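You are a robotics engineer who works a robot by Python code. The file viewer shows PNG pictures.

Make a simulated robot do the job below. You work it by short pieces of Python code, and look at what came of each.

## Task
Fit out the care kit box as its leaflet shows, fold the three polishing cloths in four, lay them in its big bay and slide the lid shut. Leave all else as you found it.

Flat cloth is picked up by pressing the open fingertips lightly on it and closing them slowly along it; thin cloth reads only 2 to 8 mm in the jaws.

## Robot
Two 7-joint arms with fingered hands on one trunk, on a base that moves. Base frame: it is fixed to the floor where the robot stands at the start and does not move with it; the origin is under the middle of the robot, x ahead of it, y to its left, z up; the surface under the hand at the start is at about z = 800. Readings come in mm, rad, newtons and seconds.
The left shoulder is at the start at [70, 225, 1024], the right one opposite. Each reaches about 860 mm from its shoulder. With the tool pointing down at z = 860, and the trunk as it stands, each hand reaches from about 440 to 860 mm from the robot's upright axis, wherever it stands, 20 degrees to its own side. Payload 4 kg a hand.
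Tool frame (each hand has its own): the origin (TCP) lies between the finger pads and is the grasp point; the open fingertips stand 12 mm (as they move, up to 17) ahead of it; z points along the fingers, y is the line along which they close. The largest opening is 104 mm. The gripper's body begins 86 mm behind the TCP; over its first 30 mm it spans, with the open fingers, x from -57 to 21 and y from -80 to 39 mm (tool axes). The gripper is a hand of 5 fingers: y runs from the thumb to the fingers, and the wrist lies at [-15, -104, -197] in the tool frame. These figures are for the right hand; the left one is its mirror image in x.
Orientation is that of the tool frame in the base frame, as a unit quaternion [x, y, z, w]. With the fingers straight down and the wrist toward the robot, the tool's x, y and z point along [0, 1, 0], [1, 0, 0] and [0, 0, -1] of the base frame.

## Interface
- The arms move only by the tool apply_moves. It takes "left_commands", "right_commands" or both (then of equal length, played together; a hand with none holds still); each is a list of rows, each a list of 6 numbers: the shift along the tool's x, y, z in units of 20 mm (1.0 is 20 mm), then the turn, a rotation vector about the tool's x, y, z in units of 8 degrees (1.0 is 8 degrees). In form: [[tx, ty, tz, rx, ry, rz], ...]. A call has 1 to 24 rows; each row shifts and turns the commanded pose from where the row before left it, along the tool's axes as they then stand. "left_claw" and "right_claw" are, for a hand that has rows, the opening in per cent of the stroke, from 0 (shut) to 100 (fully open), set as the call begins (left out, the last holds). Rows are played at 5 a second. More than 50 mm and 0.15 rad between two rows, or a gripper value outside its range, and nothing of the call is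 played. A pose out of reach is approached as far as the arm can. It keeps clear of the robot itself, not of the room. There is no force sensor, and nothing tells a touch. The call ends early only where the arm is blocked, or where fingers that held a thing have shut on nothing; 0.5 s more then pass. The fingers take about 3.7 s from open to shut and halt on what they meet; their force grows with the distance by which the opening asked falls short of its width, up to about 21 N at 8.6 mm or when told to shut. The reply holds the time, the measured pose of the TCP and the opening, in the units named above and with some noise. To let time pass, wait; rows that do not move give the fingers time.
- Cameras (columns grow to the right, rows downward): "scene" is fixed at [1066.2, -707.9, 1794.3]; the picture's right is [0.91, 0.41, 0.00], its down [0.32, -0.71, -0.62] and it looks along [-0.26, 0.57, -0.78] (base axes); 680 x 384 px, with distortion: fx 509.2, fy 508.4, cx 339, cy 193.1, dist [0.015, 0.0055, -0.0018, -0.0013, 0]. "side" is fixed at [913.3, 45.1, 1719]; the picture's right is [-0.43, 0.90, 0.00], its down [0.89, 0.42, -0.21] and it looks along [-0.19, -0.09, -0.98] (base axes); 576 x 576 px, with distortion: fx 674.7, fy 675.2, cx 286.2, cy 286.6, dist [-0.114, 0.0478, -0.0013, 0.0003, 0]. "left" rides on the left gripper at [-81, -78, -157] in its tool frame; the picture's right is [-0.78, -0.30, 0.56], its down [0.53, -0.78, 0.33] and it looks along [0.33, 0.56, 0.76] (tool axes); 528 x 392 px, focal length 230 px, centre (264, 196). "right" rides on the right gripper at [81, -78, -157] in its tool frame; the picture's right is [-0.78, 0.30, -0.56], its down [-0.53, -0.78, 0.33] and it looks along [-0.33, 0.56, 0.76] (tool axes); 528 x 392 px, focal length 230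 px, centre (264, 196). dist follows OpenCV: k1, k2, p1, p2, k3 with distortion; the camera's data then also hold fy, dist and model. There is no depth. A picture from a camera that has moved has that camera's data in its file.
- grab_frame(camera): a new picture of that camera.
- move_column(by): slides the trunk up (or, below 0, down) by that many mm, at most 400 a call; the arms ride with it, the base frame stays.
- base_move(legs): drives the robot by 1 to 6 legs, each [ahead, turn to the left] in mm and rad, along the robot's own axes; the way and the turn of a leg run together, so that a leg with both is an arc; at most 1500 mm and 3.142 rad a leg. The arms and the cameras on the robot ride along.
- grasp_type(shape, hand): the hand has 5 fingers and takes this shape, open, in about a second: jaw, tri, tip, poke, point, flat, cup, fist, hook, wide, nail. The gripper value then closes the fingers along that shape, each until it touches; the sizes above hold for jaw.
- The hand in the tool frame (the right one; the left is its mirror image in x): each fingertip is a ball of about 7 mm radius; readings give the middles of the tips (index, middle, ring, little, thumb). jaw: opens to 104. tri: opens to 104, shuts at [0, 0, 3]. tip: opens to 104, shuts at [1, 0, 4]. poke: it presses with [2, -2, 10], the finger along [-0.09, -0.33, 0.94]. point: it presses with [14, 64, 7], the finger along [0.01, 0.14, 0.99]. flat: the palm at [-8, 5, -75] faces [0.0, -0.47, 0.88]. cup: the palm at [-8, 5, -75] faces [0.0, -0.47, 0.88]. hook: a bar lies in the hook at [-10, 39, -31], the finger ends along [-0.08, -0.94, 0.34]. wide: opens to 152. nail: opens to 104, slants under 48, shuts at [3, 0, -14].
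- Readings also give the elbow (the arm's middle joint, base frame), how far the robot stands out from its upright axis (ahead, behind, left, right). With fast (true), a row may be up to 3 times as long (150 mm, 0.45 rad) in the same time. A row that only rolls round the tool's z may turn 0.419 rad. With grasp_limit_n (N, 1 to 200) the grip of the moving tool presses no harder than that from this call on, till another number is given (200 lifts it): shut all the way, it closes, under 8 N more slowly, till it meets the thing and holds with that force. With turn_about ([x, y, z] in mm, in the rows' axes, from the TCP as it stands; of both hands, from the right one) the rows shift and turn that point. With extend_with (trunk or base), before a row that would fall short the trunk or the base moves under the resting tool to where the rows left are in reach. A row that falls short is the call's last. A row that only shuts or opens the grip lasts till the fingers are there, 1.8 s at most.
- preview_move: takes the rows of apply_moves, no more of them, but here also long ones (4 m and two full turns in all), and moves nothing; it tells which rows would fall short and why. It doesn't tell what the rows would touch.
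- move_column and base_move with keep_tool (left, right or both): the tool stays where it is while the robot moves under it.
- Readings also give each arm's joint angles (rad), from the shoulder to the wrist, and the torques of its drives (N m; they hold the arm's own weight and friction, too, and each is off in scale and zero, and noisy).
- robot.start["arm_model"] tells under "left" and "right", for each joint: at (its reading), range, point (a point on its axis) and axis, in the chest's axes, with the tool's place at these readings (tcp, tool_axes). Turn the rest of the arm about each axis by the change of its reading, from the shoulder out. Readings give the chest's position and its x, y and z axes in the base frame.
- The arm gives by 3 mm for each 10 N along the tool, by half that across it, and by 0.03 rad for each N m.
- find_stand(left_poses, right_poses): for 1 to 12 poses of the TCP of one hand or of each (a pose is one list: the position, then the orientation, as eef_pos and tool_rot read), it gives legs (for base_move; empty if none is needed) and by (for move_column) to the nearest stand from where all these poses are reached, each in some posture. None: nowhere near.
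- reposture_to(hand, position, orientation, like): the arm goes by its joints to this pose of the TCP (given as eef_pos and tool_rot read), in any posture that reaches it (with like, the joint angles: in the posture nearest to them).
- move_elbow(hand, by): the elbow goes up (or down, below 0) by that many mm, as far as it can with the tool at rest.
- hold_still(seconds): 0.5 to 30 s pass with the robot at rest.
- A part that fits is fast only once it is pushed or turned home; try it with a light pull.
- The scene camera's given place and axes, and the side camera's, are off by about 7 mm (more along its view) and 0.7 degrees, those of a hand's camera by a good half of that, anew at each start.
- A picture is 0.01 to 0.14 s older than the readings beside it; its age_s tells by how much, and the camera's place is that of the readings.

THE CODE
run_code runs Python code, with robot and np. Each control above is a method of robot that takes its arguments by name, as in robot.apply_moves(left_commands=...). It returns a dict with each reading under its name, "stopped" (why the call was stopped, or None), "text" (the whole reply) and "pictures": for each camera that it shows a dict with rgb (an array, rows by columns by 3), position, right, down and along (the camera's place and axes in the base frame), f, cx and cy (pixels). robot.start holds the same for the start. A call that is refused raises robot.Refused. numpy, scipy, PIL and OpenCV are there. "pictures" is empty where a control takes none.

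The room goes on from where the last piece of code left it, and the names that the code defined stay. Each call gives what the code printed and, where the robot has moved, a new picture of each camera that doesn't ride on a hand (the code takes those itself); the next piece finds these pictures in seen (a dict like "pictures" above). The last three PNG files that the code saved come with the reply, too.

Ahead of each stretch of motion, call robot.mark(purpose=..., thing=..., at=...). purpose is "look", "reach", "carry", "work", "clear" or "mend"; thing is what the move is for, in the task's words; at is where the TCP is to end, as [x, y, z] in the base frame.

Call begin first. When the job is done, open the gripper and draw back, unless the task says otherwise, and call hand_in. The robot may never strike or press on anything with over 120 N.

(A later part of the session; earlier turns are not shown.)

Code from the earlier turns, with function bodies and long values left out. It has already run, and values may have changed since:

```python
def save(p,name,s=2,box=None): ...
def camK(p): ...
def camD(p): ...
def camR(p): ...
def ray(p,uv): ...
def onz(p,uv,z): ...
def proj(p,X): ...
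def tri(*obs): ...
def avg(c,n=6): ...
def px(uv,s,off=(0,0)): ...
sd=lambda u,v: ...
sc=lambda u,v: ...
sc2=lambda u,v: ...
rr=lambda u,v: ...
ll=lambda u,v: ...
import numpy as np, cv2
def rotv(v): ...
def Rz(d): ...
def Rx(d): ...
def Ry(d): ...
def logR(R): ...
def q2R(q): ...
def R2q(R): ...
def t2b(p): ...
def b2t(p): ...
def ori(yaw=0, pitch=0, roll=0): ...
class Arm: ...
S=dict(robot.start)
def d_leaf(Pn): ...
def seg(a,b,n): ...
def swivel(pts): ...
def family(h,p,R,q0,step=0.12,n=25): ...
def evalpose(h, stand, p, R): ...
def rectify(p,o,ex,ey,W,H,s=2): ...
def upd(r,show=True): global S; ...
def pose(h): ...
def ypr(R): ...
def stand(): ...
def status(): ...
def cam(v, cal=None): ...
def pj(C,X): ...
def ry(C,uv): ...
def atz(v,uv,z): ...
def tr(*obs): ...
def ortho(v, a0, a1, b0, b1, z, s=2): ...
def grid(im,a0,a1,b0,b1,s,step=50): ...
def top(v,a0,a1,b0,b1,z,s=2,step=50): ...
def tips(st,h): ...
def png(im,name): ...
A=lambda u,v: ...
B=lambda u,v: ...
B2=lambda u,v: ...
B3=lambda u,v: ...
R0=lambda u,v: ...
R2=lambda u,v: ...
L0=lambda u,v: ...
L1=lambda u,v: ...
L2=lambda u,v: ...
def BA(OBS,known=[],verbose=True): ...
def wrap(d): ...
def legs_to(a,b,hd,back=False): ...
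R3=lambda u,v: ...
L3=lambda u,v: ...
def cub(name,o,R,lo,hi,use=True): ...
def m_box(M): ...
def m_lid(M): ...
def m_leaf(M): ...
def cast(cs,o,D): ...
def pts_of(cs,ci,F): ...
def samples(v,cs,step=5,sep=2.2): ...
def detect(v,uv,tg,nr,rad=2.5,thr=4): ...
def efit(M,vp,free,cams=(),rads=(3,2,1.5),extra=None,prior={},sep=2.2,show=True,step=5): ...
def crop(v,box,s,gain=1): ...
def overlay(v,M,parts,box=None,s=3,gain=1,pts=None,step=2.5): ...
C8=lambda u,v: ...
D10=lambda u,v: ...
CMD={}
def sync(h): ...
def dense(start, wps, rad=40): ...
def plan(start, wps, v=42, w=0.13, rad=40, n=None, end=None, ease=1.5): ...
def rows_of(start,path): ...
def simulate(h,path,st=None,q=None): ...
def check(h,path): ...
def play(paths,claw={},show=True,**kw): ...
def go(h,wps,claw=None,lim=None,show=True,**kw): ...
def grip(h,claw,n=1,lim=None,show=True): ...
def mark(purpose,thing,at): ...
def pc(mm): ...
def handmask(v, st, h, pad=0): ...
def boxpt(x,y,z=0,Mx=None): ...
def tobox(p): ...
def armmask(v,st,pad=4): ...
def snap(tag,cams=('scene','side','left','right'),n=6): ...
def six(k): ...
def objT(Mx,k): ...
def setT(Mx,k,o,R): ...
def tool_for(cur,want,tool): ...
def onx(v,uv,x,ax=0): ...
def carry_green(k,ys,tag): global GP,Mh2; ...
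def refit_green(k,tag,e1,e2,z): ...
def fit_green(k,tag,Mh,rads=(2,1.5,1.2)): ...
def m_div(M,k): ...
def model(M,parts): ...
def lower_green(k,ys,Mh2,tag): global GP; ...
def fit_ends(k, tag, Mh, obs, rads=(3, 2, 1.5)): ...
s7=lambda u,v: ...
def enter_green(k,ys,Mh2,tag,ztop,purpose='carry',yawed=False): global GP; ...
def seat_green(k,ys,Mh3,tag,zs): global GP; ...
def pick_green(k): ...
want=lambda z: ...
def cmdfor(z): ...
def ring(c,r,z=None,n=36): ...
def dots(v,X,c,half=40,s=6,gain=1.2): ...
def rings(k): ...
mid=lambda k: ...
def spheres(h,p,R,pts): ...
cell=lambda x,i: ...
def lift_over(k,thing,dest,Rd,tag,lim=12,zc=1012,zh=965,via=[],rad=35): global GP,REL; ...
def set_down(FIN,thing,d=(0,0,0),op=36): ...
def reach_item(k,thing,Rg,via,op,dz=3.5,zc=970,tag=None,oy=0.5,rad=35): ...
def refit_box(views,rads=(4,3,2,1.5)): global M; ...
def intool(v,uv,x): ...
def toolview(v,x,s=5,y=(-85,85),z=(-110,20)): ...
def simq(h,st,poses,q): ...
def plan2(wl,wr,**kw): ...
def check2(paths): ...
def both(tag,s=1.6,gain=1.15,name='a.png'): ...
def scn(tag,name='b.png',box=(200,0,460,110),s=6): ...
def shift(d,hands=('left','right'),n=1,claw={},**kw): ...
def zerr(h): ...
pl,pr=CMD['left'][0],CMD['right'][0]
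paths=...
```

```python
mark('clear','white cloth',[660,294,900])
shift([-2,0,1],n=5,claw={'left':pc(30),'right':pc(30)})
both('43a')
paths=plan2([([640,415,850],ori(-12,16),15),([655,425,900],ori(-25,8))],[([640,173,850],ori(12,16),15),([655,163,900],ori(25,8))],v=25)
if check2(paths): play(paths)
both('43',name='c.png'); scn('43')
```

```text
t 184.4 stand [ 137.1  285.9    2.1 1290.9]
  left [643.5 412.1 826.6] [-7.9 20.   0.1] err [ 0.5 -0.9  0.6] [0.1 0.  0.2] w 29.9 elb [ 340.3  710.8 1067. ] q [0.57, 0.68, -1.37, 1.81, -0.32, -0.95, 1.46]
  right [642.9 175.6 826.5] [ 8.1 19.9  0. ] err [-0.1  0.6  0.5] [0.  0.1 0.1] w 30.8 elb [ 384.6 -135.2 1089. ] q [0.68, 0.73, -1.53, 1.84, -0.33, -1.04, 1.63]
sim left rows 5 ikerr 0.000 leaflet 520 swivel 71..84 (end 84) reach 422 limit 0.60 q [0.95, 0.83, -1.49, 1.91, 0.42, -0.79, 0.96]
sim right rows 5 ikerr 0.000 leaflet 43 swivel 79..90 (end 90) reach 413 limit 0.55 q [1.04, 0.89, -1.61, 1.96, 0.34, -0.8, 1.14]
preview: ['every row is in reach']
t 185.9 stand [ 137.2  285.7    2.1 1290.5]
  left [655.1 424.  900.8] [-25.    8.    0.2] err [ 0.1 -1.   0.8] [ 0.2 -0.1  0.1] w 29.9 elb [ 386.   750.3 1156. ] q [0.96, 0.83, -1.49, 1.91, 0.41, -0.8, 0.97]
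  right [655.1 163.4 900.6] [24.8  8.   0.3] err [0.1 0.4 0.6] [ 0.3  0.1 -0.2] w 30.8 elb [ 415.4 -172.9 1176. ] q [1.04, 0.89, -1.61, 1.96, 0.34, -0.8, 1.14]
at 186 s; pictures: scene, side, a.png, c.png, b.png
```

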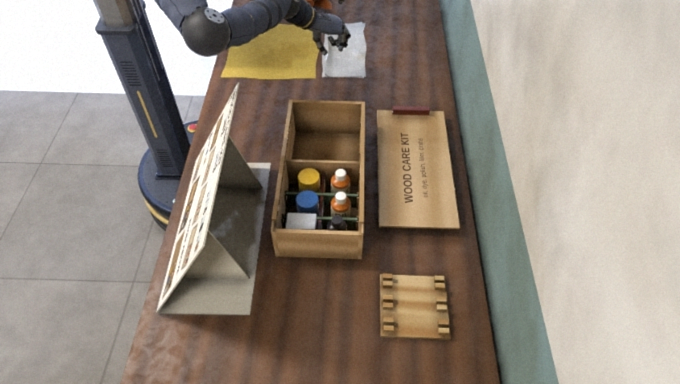

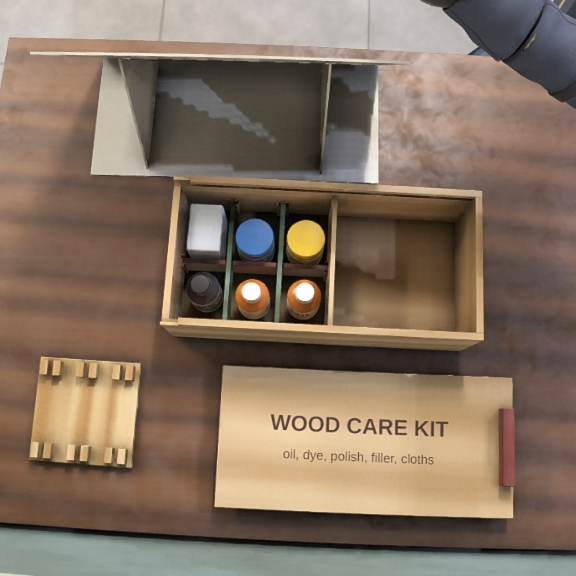

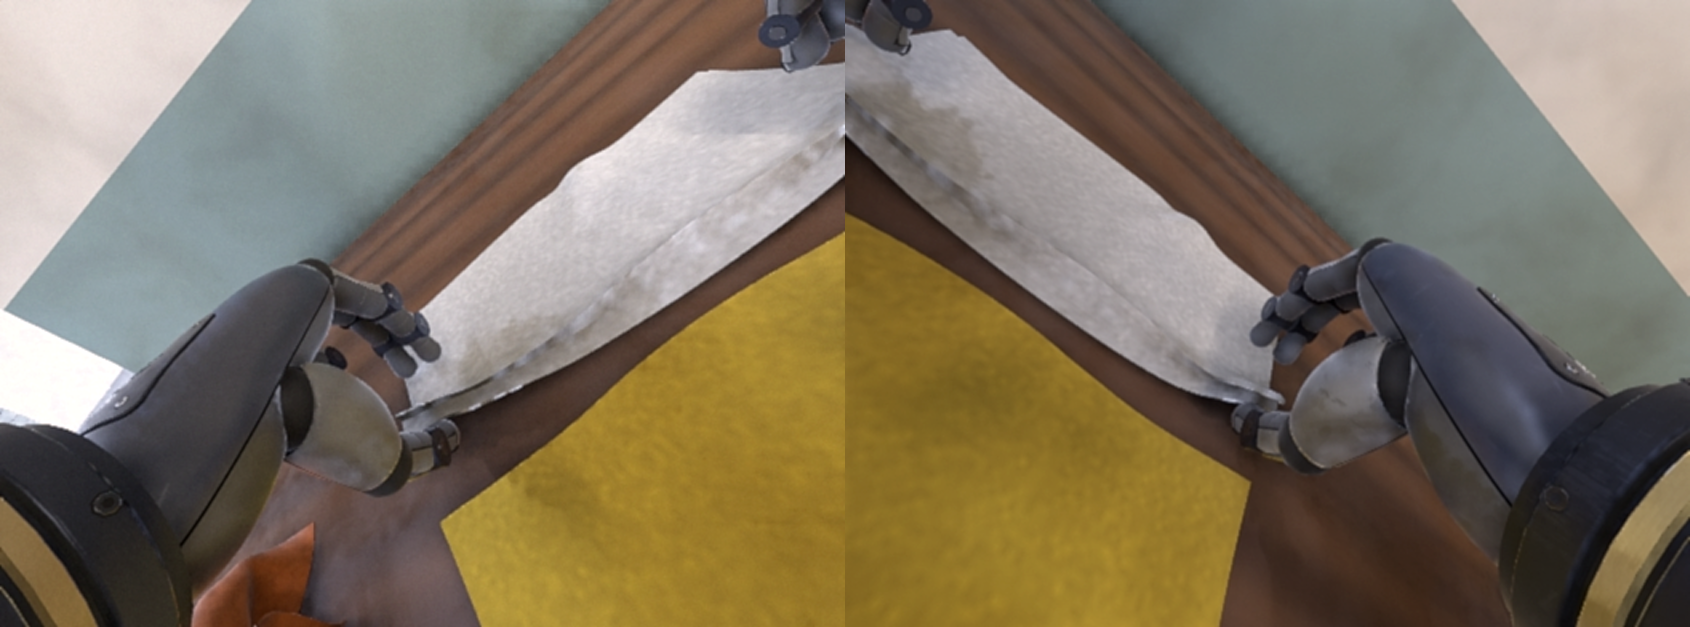

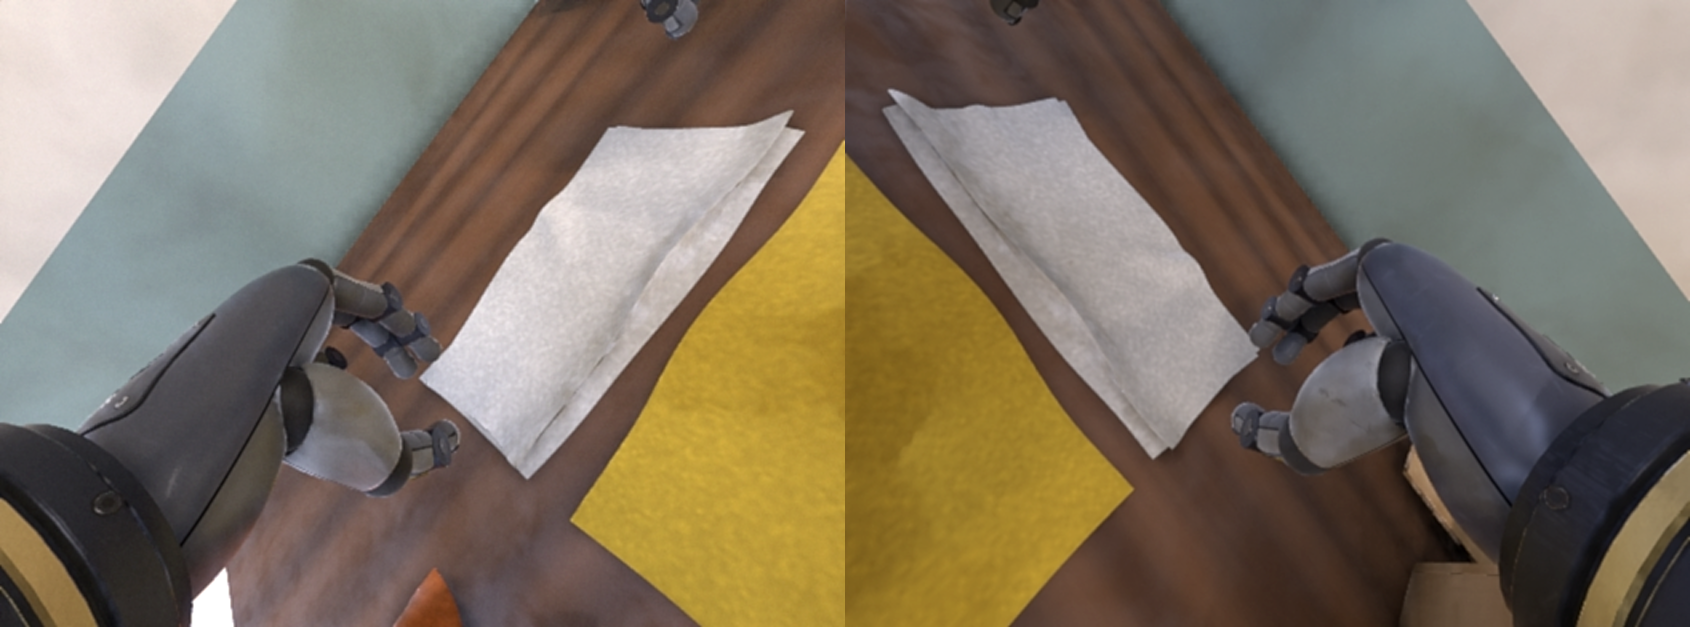

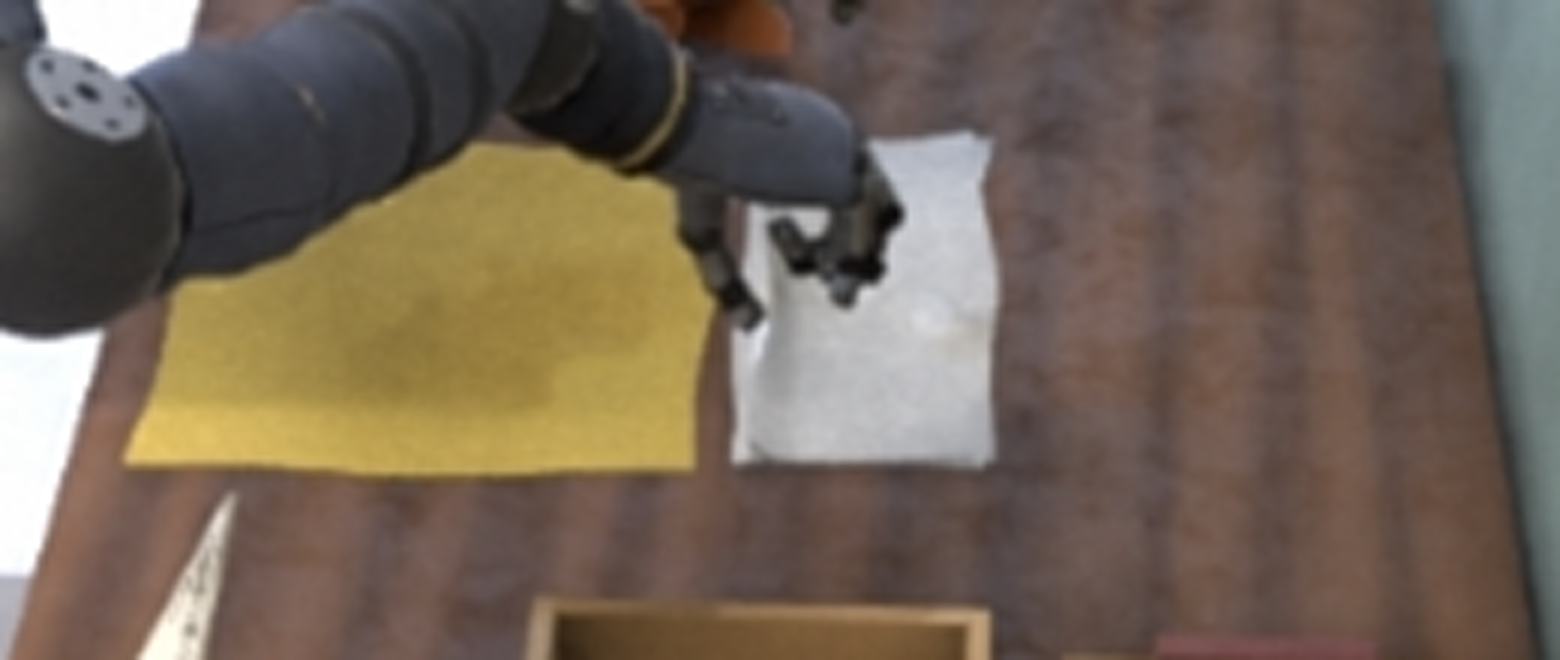

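```python
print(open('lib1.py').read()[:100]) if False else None
ims=[top(v,560,820,110,480,804,2,20) for v in ['43_left','43_right','43_scene']]
print([i.shape for i in ims])
png(np.vstack([np.hstack(ims[:2]),np.hstack([ims[2],ims[2]*0])]),'a.png')
print(tr(('43_left',px((527,478),1.6,(0,0))),('43_right',px((882-845,107),1.6,(0,0)))))
print(tr(('43_left',px((805,131),1.6,(0,0))),('43_right',px((1153-845,459),1.6,(0,0)))))
print(tr(('43_left',px((793,110),1.6,(0,0))),('43_right',px((1174-845,448),1.6,(0,0)))))
print(tr(('43_left',px((543,208),1.6,(0,0))),('43_right',px((1197-845,262),1.6,(0,0)))))
```

```text
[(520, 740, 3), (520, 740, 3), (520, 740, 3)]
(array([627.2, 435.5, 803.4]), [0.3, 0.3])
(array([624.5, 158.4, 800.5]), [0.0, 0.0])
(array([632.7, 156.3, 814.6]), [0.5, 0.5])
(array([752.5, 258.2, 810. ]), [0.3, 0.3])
at 186 s; pictures: a.png
```

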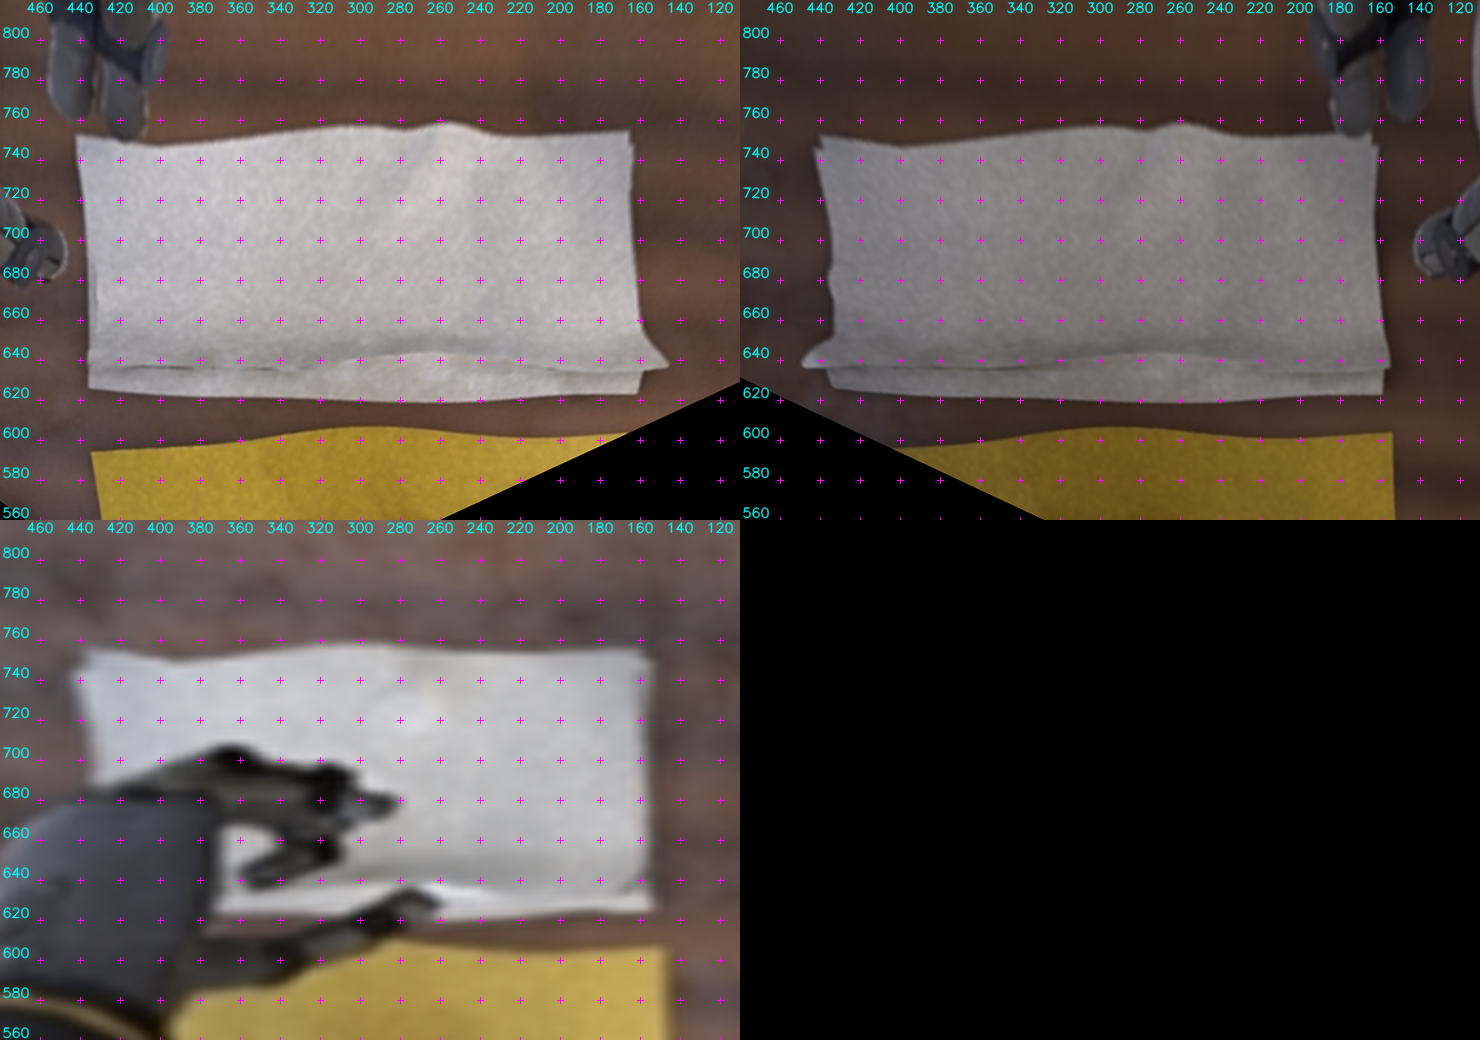

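```python
for far in ['left','right']:
    al,ar=(736,640) if far=='left' else (640,736)
    yl,yr=(-82,88) if far=='left' else (-88,82)
    wl=[([al,340,880],ori(yl*0.85),40),([al,299,845],ori(yl),20),([al,299,819],ori(yl))]
    wr=[([ar,258,880],ori(yr*0.85),40),([ar,298,845],ori(yr),20),([ar,298,819],ori(yr))]
    paths=plan2(wl,wr,v=30,end=(15,10))
    print(far); check2(paths)
```

```text
left
sim left rows 13 ikerr 0.000 leaflet 544 swivel 85..101 (end 87) reach 613 limit 0.54 q [1.11, 0.14, -1.62, 0.72, 2.0, -0.81, -1.21]
sim right rows 13 ikerr 0.000 leaflet 71 swivel 90..117 (end 104) reach 532 limit 0.37 q [1.25, 0.37, -1.97, 1.31, 1.97, -0.48, -0.9]
preview: ['every row is in reach']
right
sim left rows 13 ikerr 0.000 leaflet 497 swivel 85..103 (end 95) reach 540 limit 0.62 q [1.16, 0.36, -1.81, 1.26, 1.87, -0.61, -0.95]
sim right rows 13 ikerr 0.000 leaflet 70 swivel 90..113 (end 94) reach 603 limit 0.47 q [1.15, 0.21, -1.73, 0.82, 2.08, -0.71, -1.13]
preview: ['every row is in reach']
at 186 s; pictures: scene, side
```

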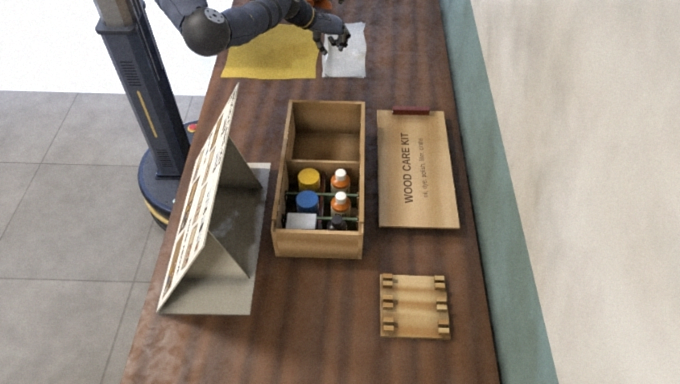

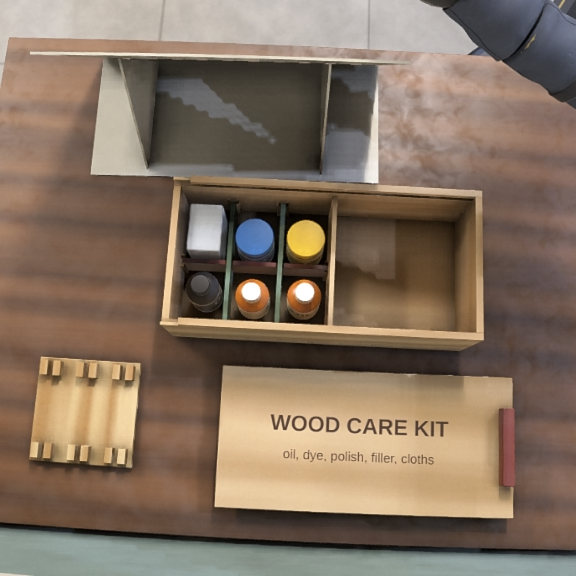

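```python
mark('reach','white cloth',[688,298,812])
al,ar,yl,yr=640,736,-88,84
wl=[([al,345,880],ori(yl*0.85),40),([al,299.3,845],ori(yl),20),([al,299.3,813],ori(yl))]
wr=[([ar,253,880],ori(yr*0.85),40),([ar,298.3,845],ori(yr),20),([ar,298.3,813],ori(yr))]
paths=plan2(wl,wr,v=30,end=(15,7))
if check2(paths): play(paths,{'left':pc(42),'right':pc(42)})
both('44'); scn('44'); print(tips(S,'left'),tips(S,'right'))
```

```text
sim left rows 15 ikerr 0.000 leaflet 497 swivel 85..103 (end 95) reach 543 limit 0.61 q [1.15, 0.35, -1.81, 1.25, 1.88, -0.61, -0.97]
sim right rows 15 ikerr 0.000 leaflet 71 swivel 90..114 (end 93) reach 609 limit 0.46 q [1.14, 0.18, -1.72, 0.76, 2.1, -0.74, -1.21]
preview: ['every row is in reach']
t 189.4 stand [ 136.6  285.7    2.1 1290.7]
  left [640.2 298.3 814.7] [-87.9   0.1  -0. ] err [ 0.2 -1.   1.7] [-0.1  0.   0.1] w 41.1 elb [ 480.2  620.1 1154. ] q [1.14, 0.36, -1.78, 1.25, 1.85, -0.63, -0.96]
  right [735.6 298.8 813.9] [84.   0.1 -0. ] err [-0.4  0.5  0.9] [ 0.1 -0.  -0. ] w 41.5 elb [ 509.7   32.6 1144. ] q [1.11, 0.18, -1.65, 0.76, 2.02, -0.77, -1.19]
[[631.9 269.8 810.9]
 [650.3 269.8 810.7]
 [665.4 306.6 870.1]
 [676.9 307.1 877.4]
 [638.8 327.2 811.1]] [[729.4 327.3 810. ]
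 [748.1 324.8 810.2]
 [760.2 288.7 870.1]
 [771.2 285.2 876.1]
 [732.4 270.5 810.9]]
at 189 s; pictures: scene, side, a.png, b.png
```

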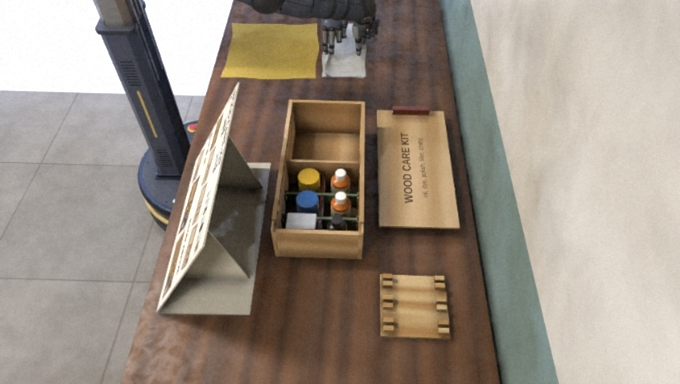

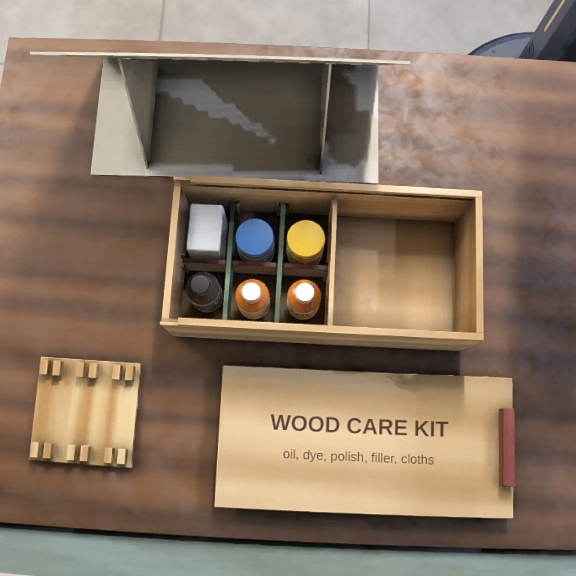

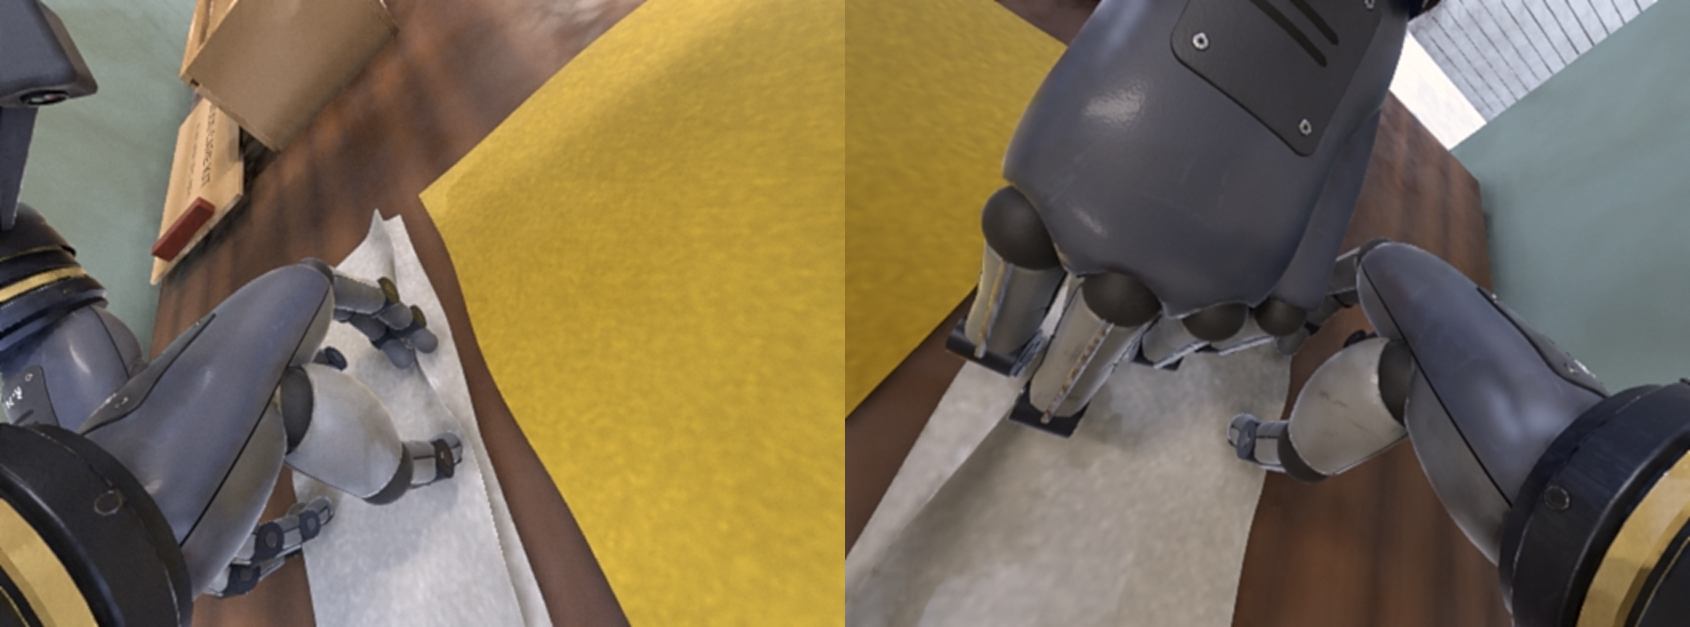

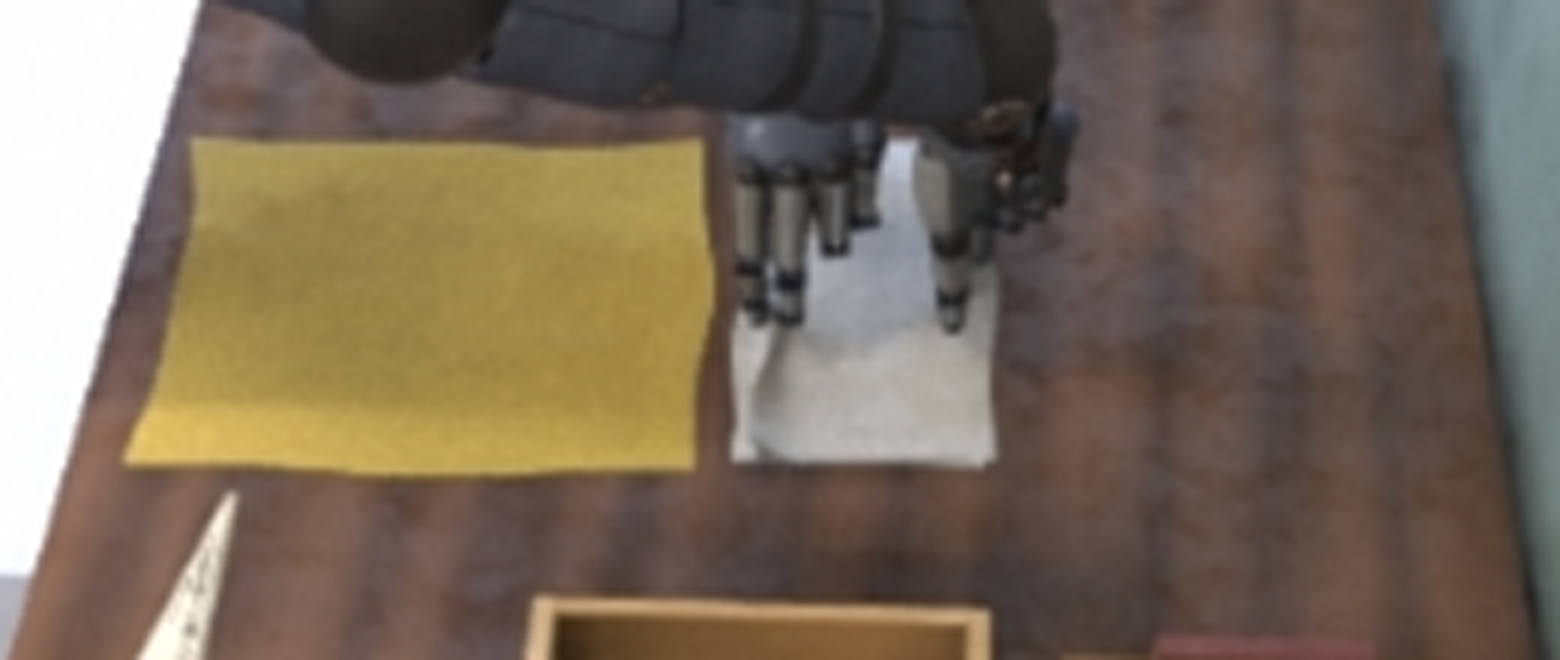

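```python
mark('work','white cloth',[688,298,860])
play({'left':[(CMD['left'][0]+[0,0,-1.2],CMD['left'][1])]*8,'right':[(CMD['right'][0]+[0,0,-2],CMD['right'][1])]*8},{'left':0,'right':0})
both('45a')
shift([0,0,45],n=3)
both('45',name='c.png'); scn('45')
```

```text
t 191.5 stand [ 136.   285.6    2.1 1290.6]
  left [641.  297.  815.3] [-87.8   0.    0.2] err [ 1.  -2.3  3.5] [-0.  -0.2  0.2] w 0.0 elb [ 479.8  619.2 1154. ] q [1.14, 0.35, -1.78, 1.25, 1.84, -0.62, -0.95]
  right [735.5 300.  814.4] [84.1  0.2 -0. ] err [-0.5  1.7  3.4] [ 0.2 -0.1  0.1] w 0.2 elb [ 510.1   33.6 1144. ] q [1.11, 0.18, -1.65, 0.76, 2.02, -0.77, -1.19]
t 192.9 stand [ 137.4  285.8    2.  1289.8]
  left [640.5 298.4 857.4] [-87.9   0.    0. ] err [ 0.5 -0.9  0.6] [0.  0.  0.1] w 0.0 elb [ 486.3  634.9 1180. ] q [1.22, 0.4, -1.79, 1.37, 1.81, -0.65, -0.84]
  right [735.8 298.4 855.9] [84.  0.  0.] err [-0.2  0.1 -0.1] [ 0.  0. -0.] w 0.0 elb [ 519.4    9.1 1173. ] q [1.21, 0.26, -1.71, 0.93, 2.02, -0.76, -1.06]
at 193 s; pictures: scene, side, a.png, c.png, b.png
```

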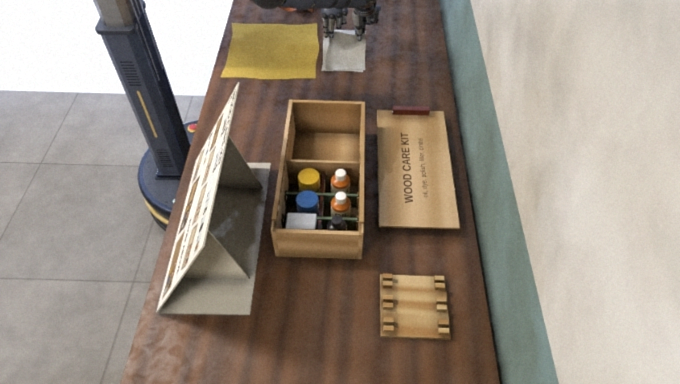

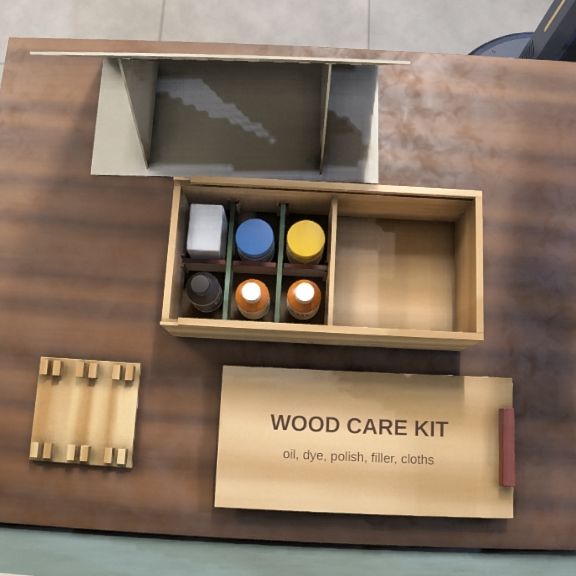

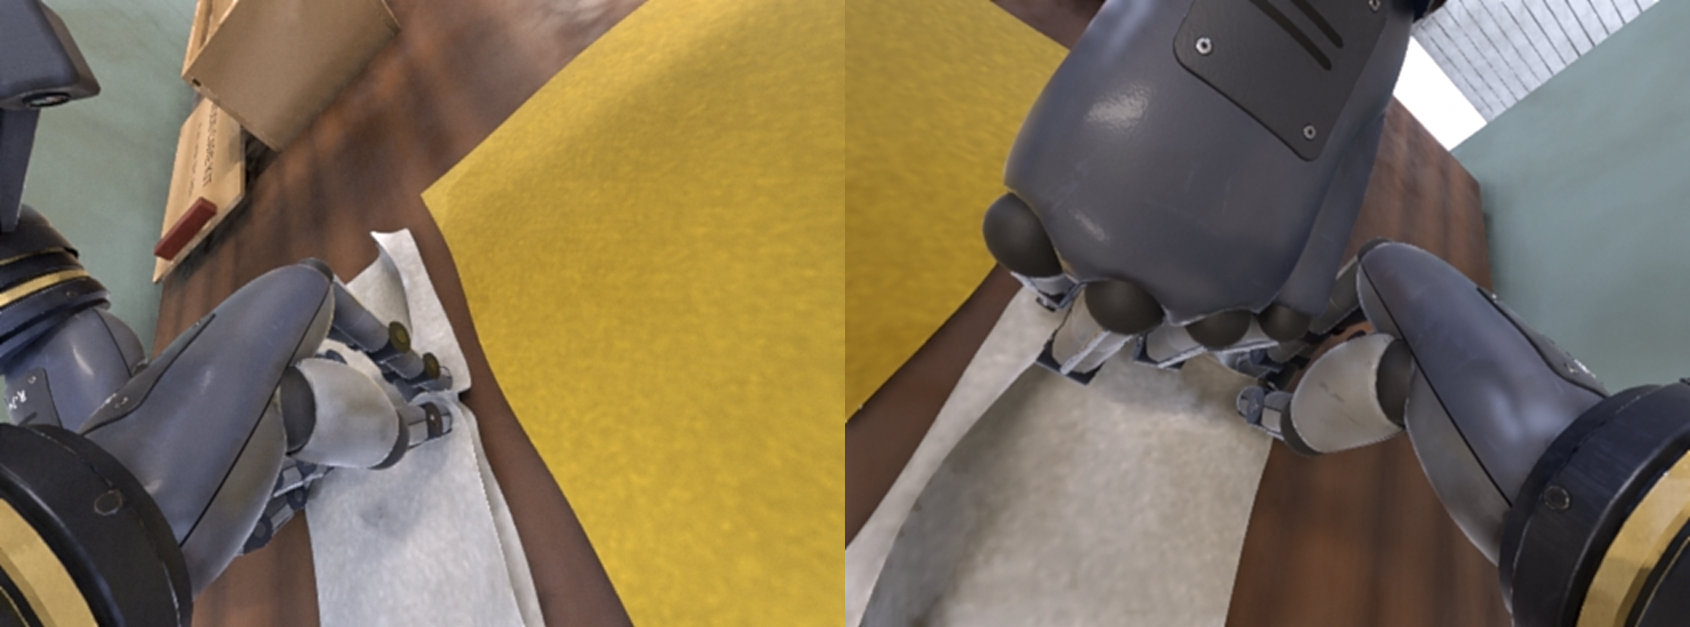

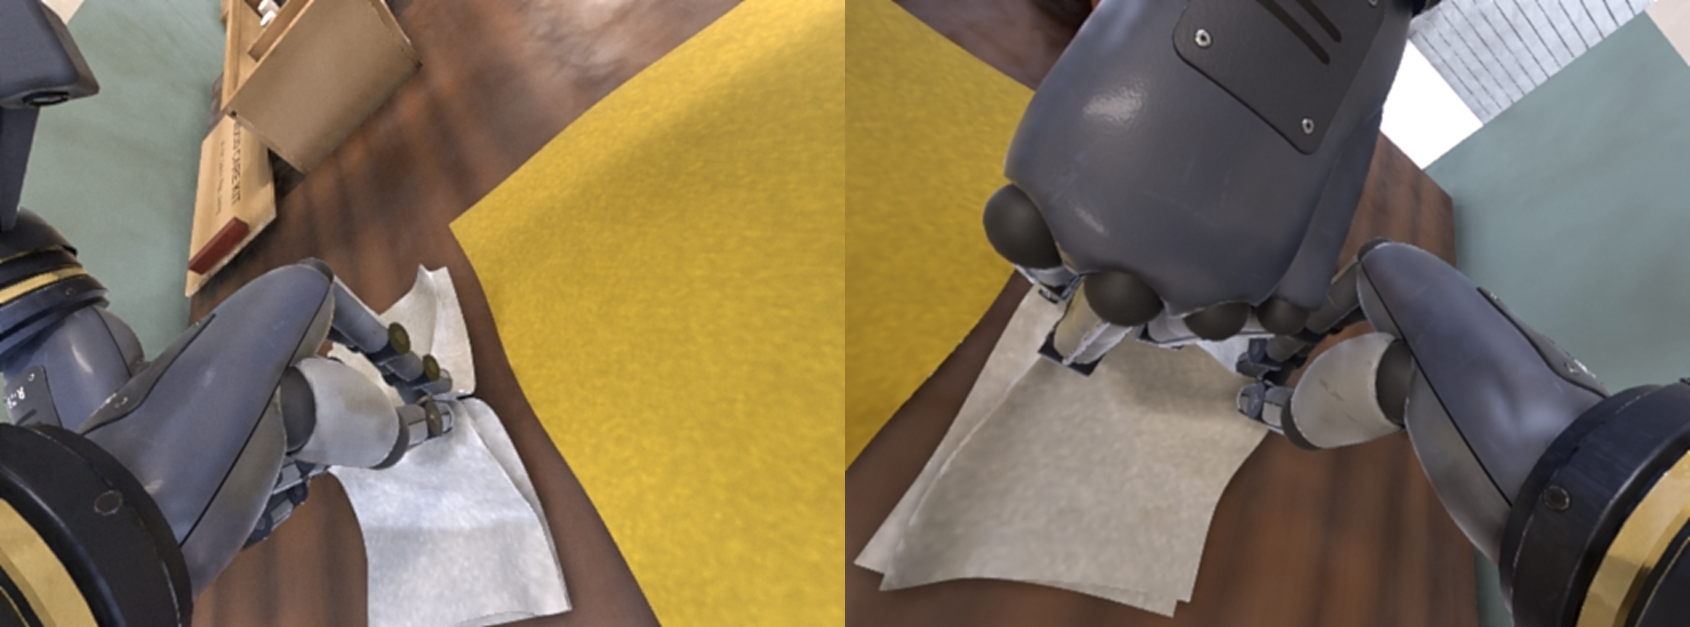

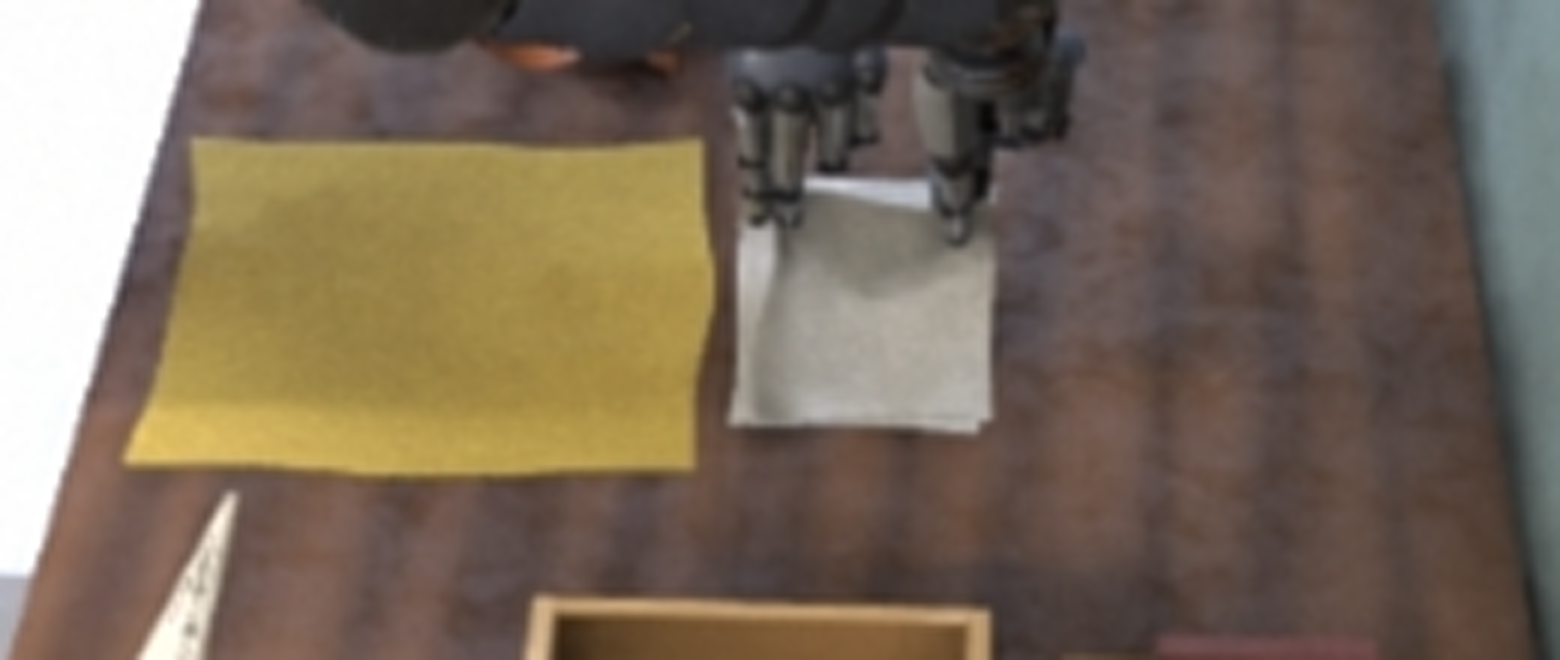

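```python
mark('work','white cloth',[688,298,950])
paths=plan2([([640,299.3,950],None)],[([736,298.3,950],None)],v=25)
if check2(paths): play(paths)
both('46'); scn('46')
```

```text
sim left rows 6 ikerr 0.000 leaflet 472 swivel 95..96 (end 96) reach 519 limit 0.78 q [1.4, 0.47, -1.77, 1.54, 1.83, -0.75, -0.69]
sim right rows 6 ikerr 0.000 leaflet 179 swivel 93..96 (end 96) reach 588 limit 0.67 q [1.39, 0.35, -1.73, 1.15, 2.0, -0.81, -0.86]
preview: ['every row is in reach']
t 194.6 stand [ 137.2  285.9    2.1 1290.1]
  left [640.8 298.9 950.5] [-87.8   0.    0.1] err [ 0.8 -0.4  0.5] [-0.  -0.1  0.2] w 0.0 elb [ 491.6  655.4 1235. ] q [1.4, 0.47, -1.77, 1.54, 1.83, -0.74, -0.68]
  right [735.9 298.7 950.6] [84.  0.  0.] err [-0.1  0.4  0.6] [ 0.  0. -0.] w 0.0 elb [ 529.   -19.8 1231. ] q [1.4, 0.35, -1.73, 1.15, 2.0, -0.81, -0.86]
at 196 s; pictures: scene, side, a.png, b.png
```

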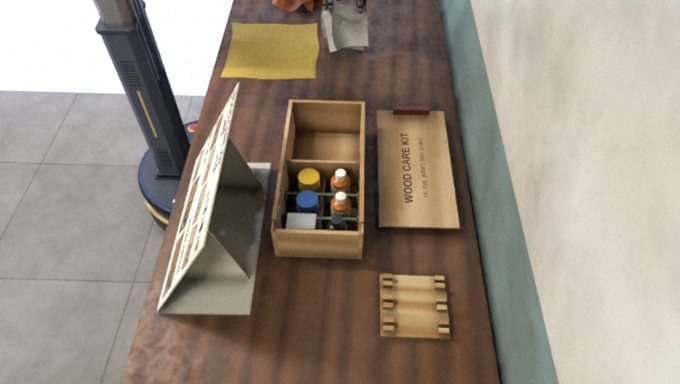

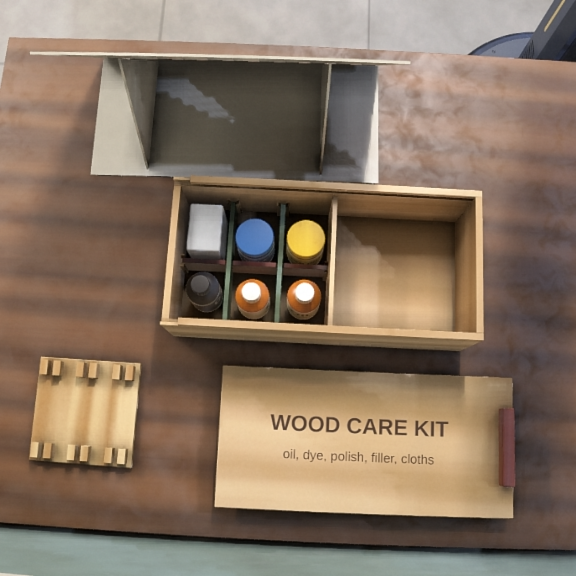

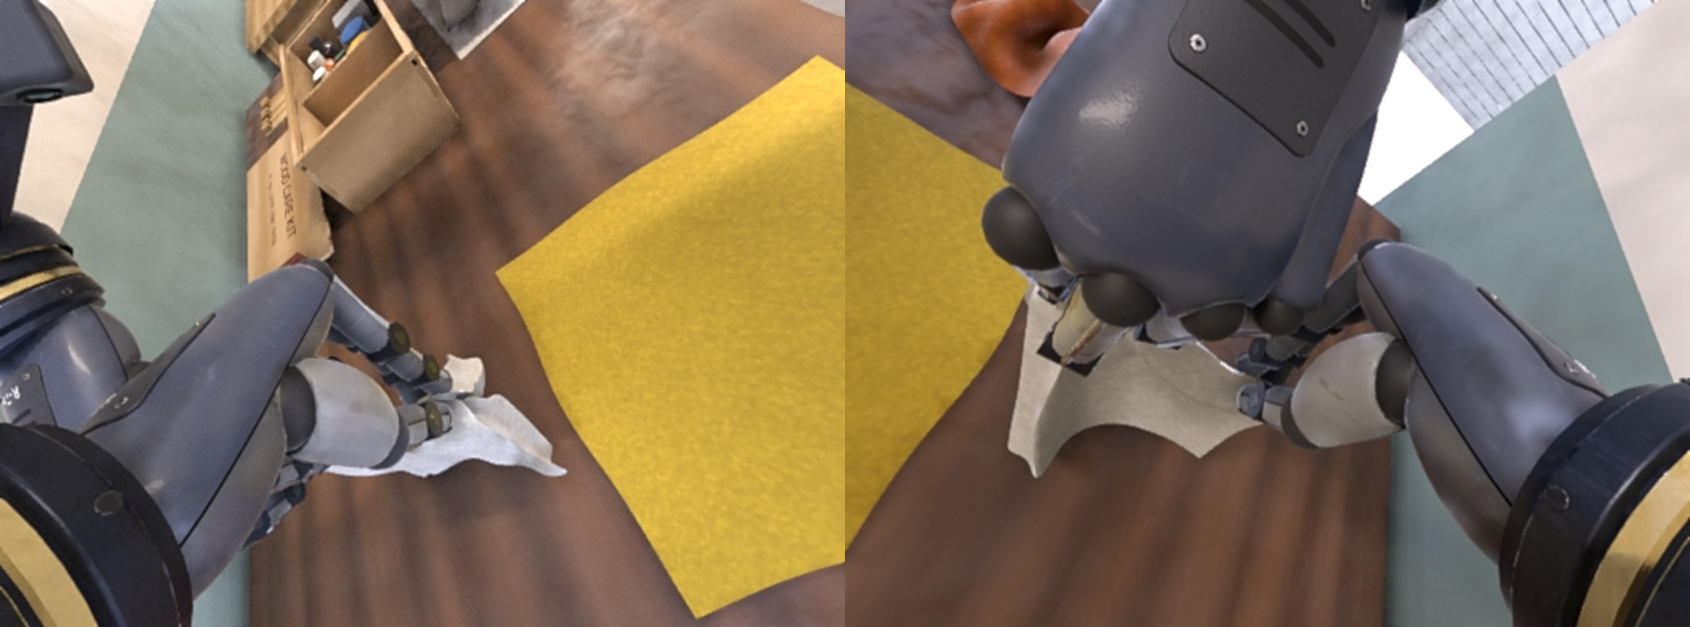

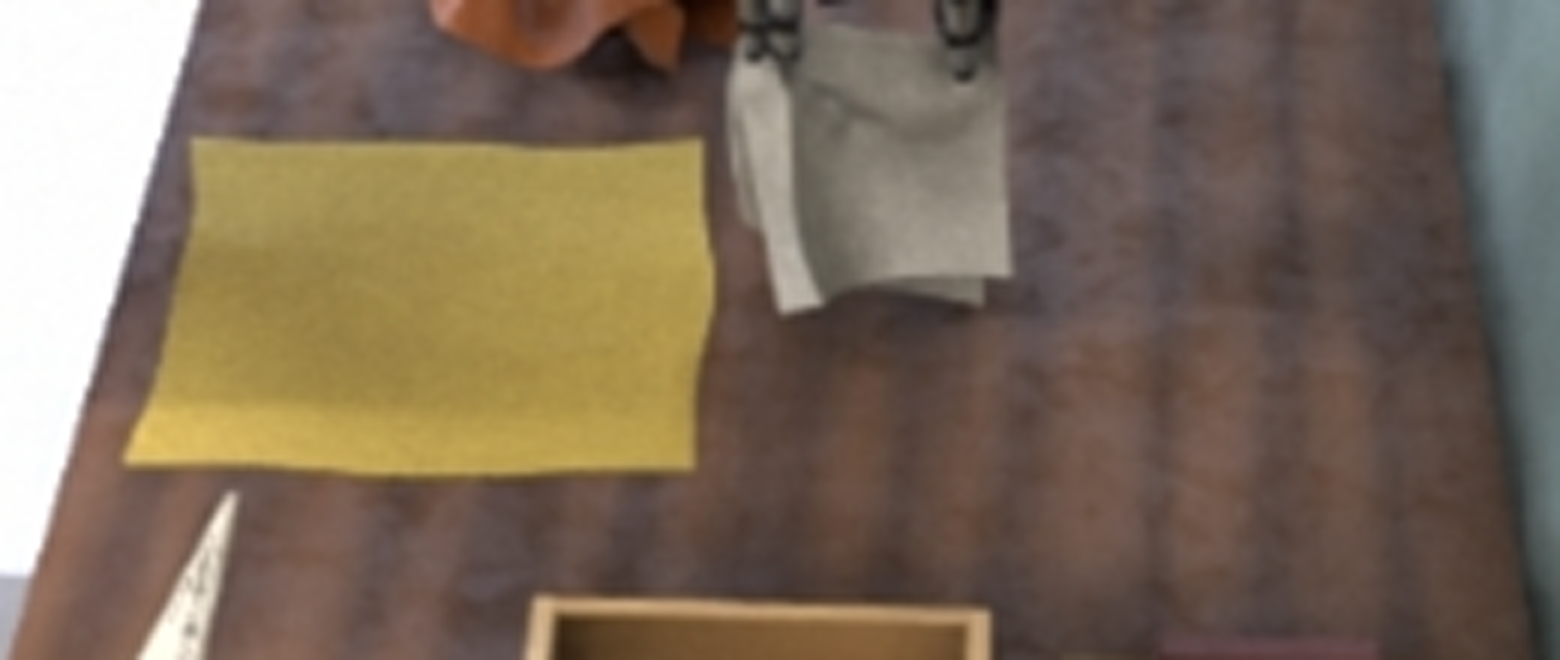

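```python
print(tr(('46_scene',px((780,315),6,(200,0))),('46_right',px((1010-845,450),1.6,(0,0)))))
print(tr(('46_scene',px((825,302),6,(200,0))),('46_right',px((1035-845,477),1.6,(0,0)))))
print(tr(('46_scene',px((1014,275),6,(200,0))),('46_right',px((1200-845,458),1.6,(0,0)))))
print(tr(('46_scene',px((745,228),6,(200,0))),('46_left',px((567,472),1.6,(0,0)))))
print(tr(('46_scene',px((780,315),6,(200,0))),('46_left',px((478,358),1.6,(0,0)))))
png(np.hstack([crop('46_left',(180,180,400,340),4),crop('46_right',(70,160,290,320),4)]),'a.png')
png(crop('46_scene',(310,0,385,60),14),'b.png')
```

```text
(array([646.8, 239.8, 829.5]), [0.8, 0.8])
(array([667.5, 229.9, 844.8]), [1.7, 1.7])
(array([764.2, 269.3, 834.3]), [0.8, 0.8])
(array([623.5, 342.8, 808.9]), [0.3, 0.3])
(array([646.2, 239.8, 829.5]), [0.1, 0.1])
at 196 s; pictures: a.png, b.png
```

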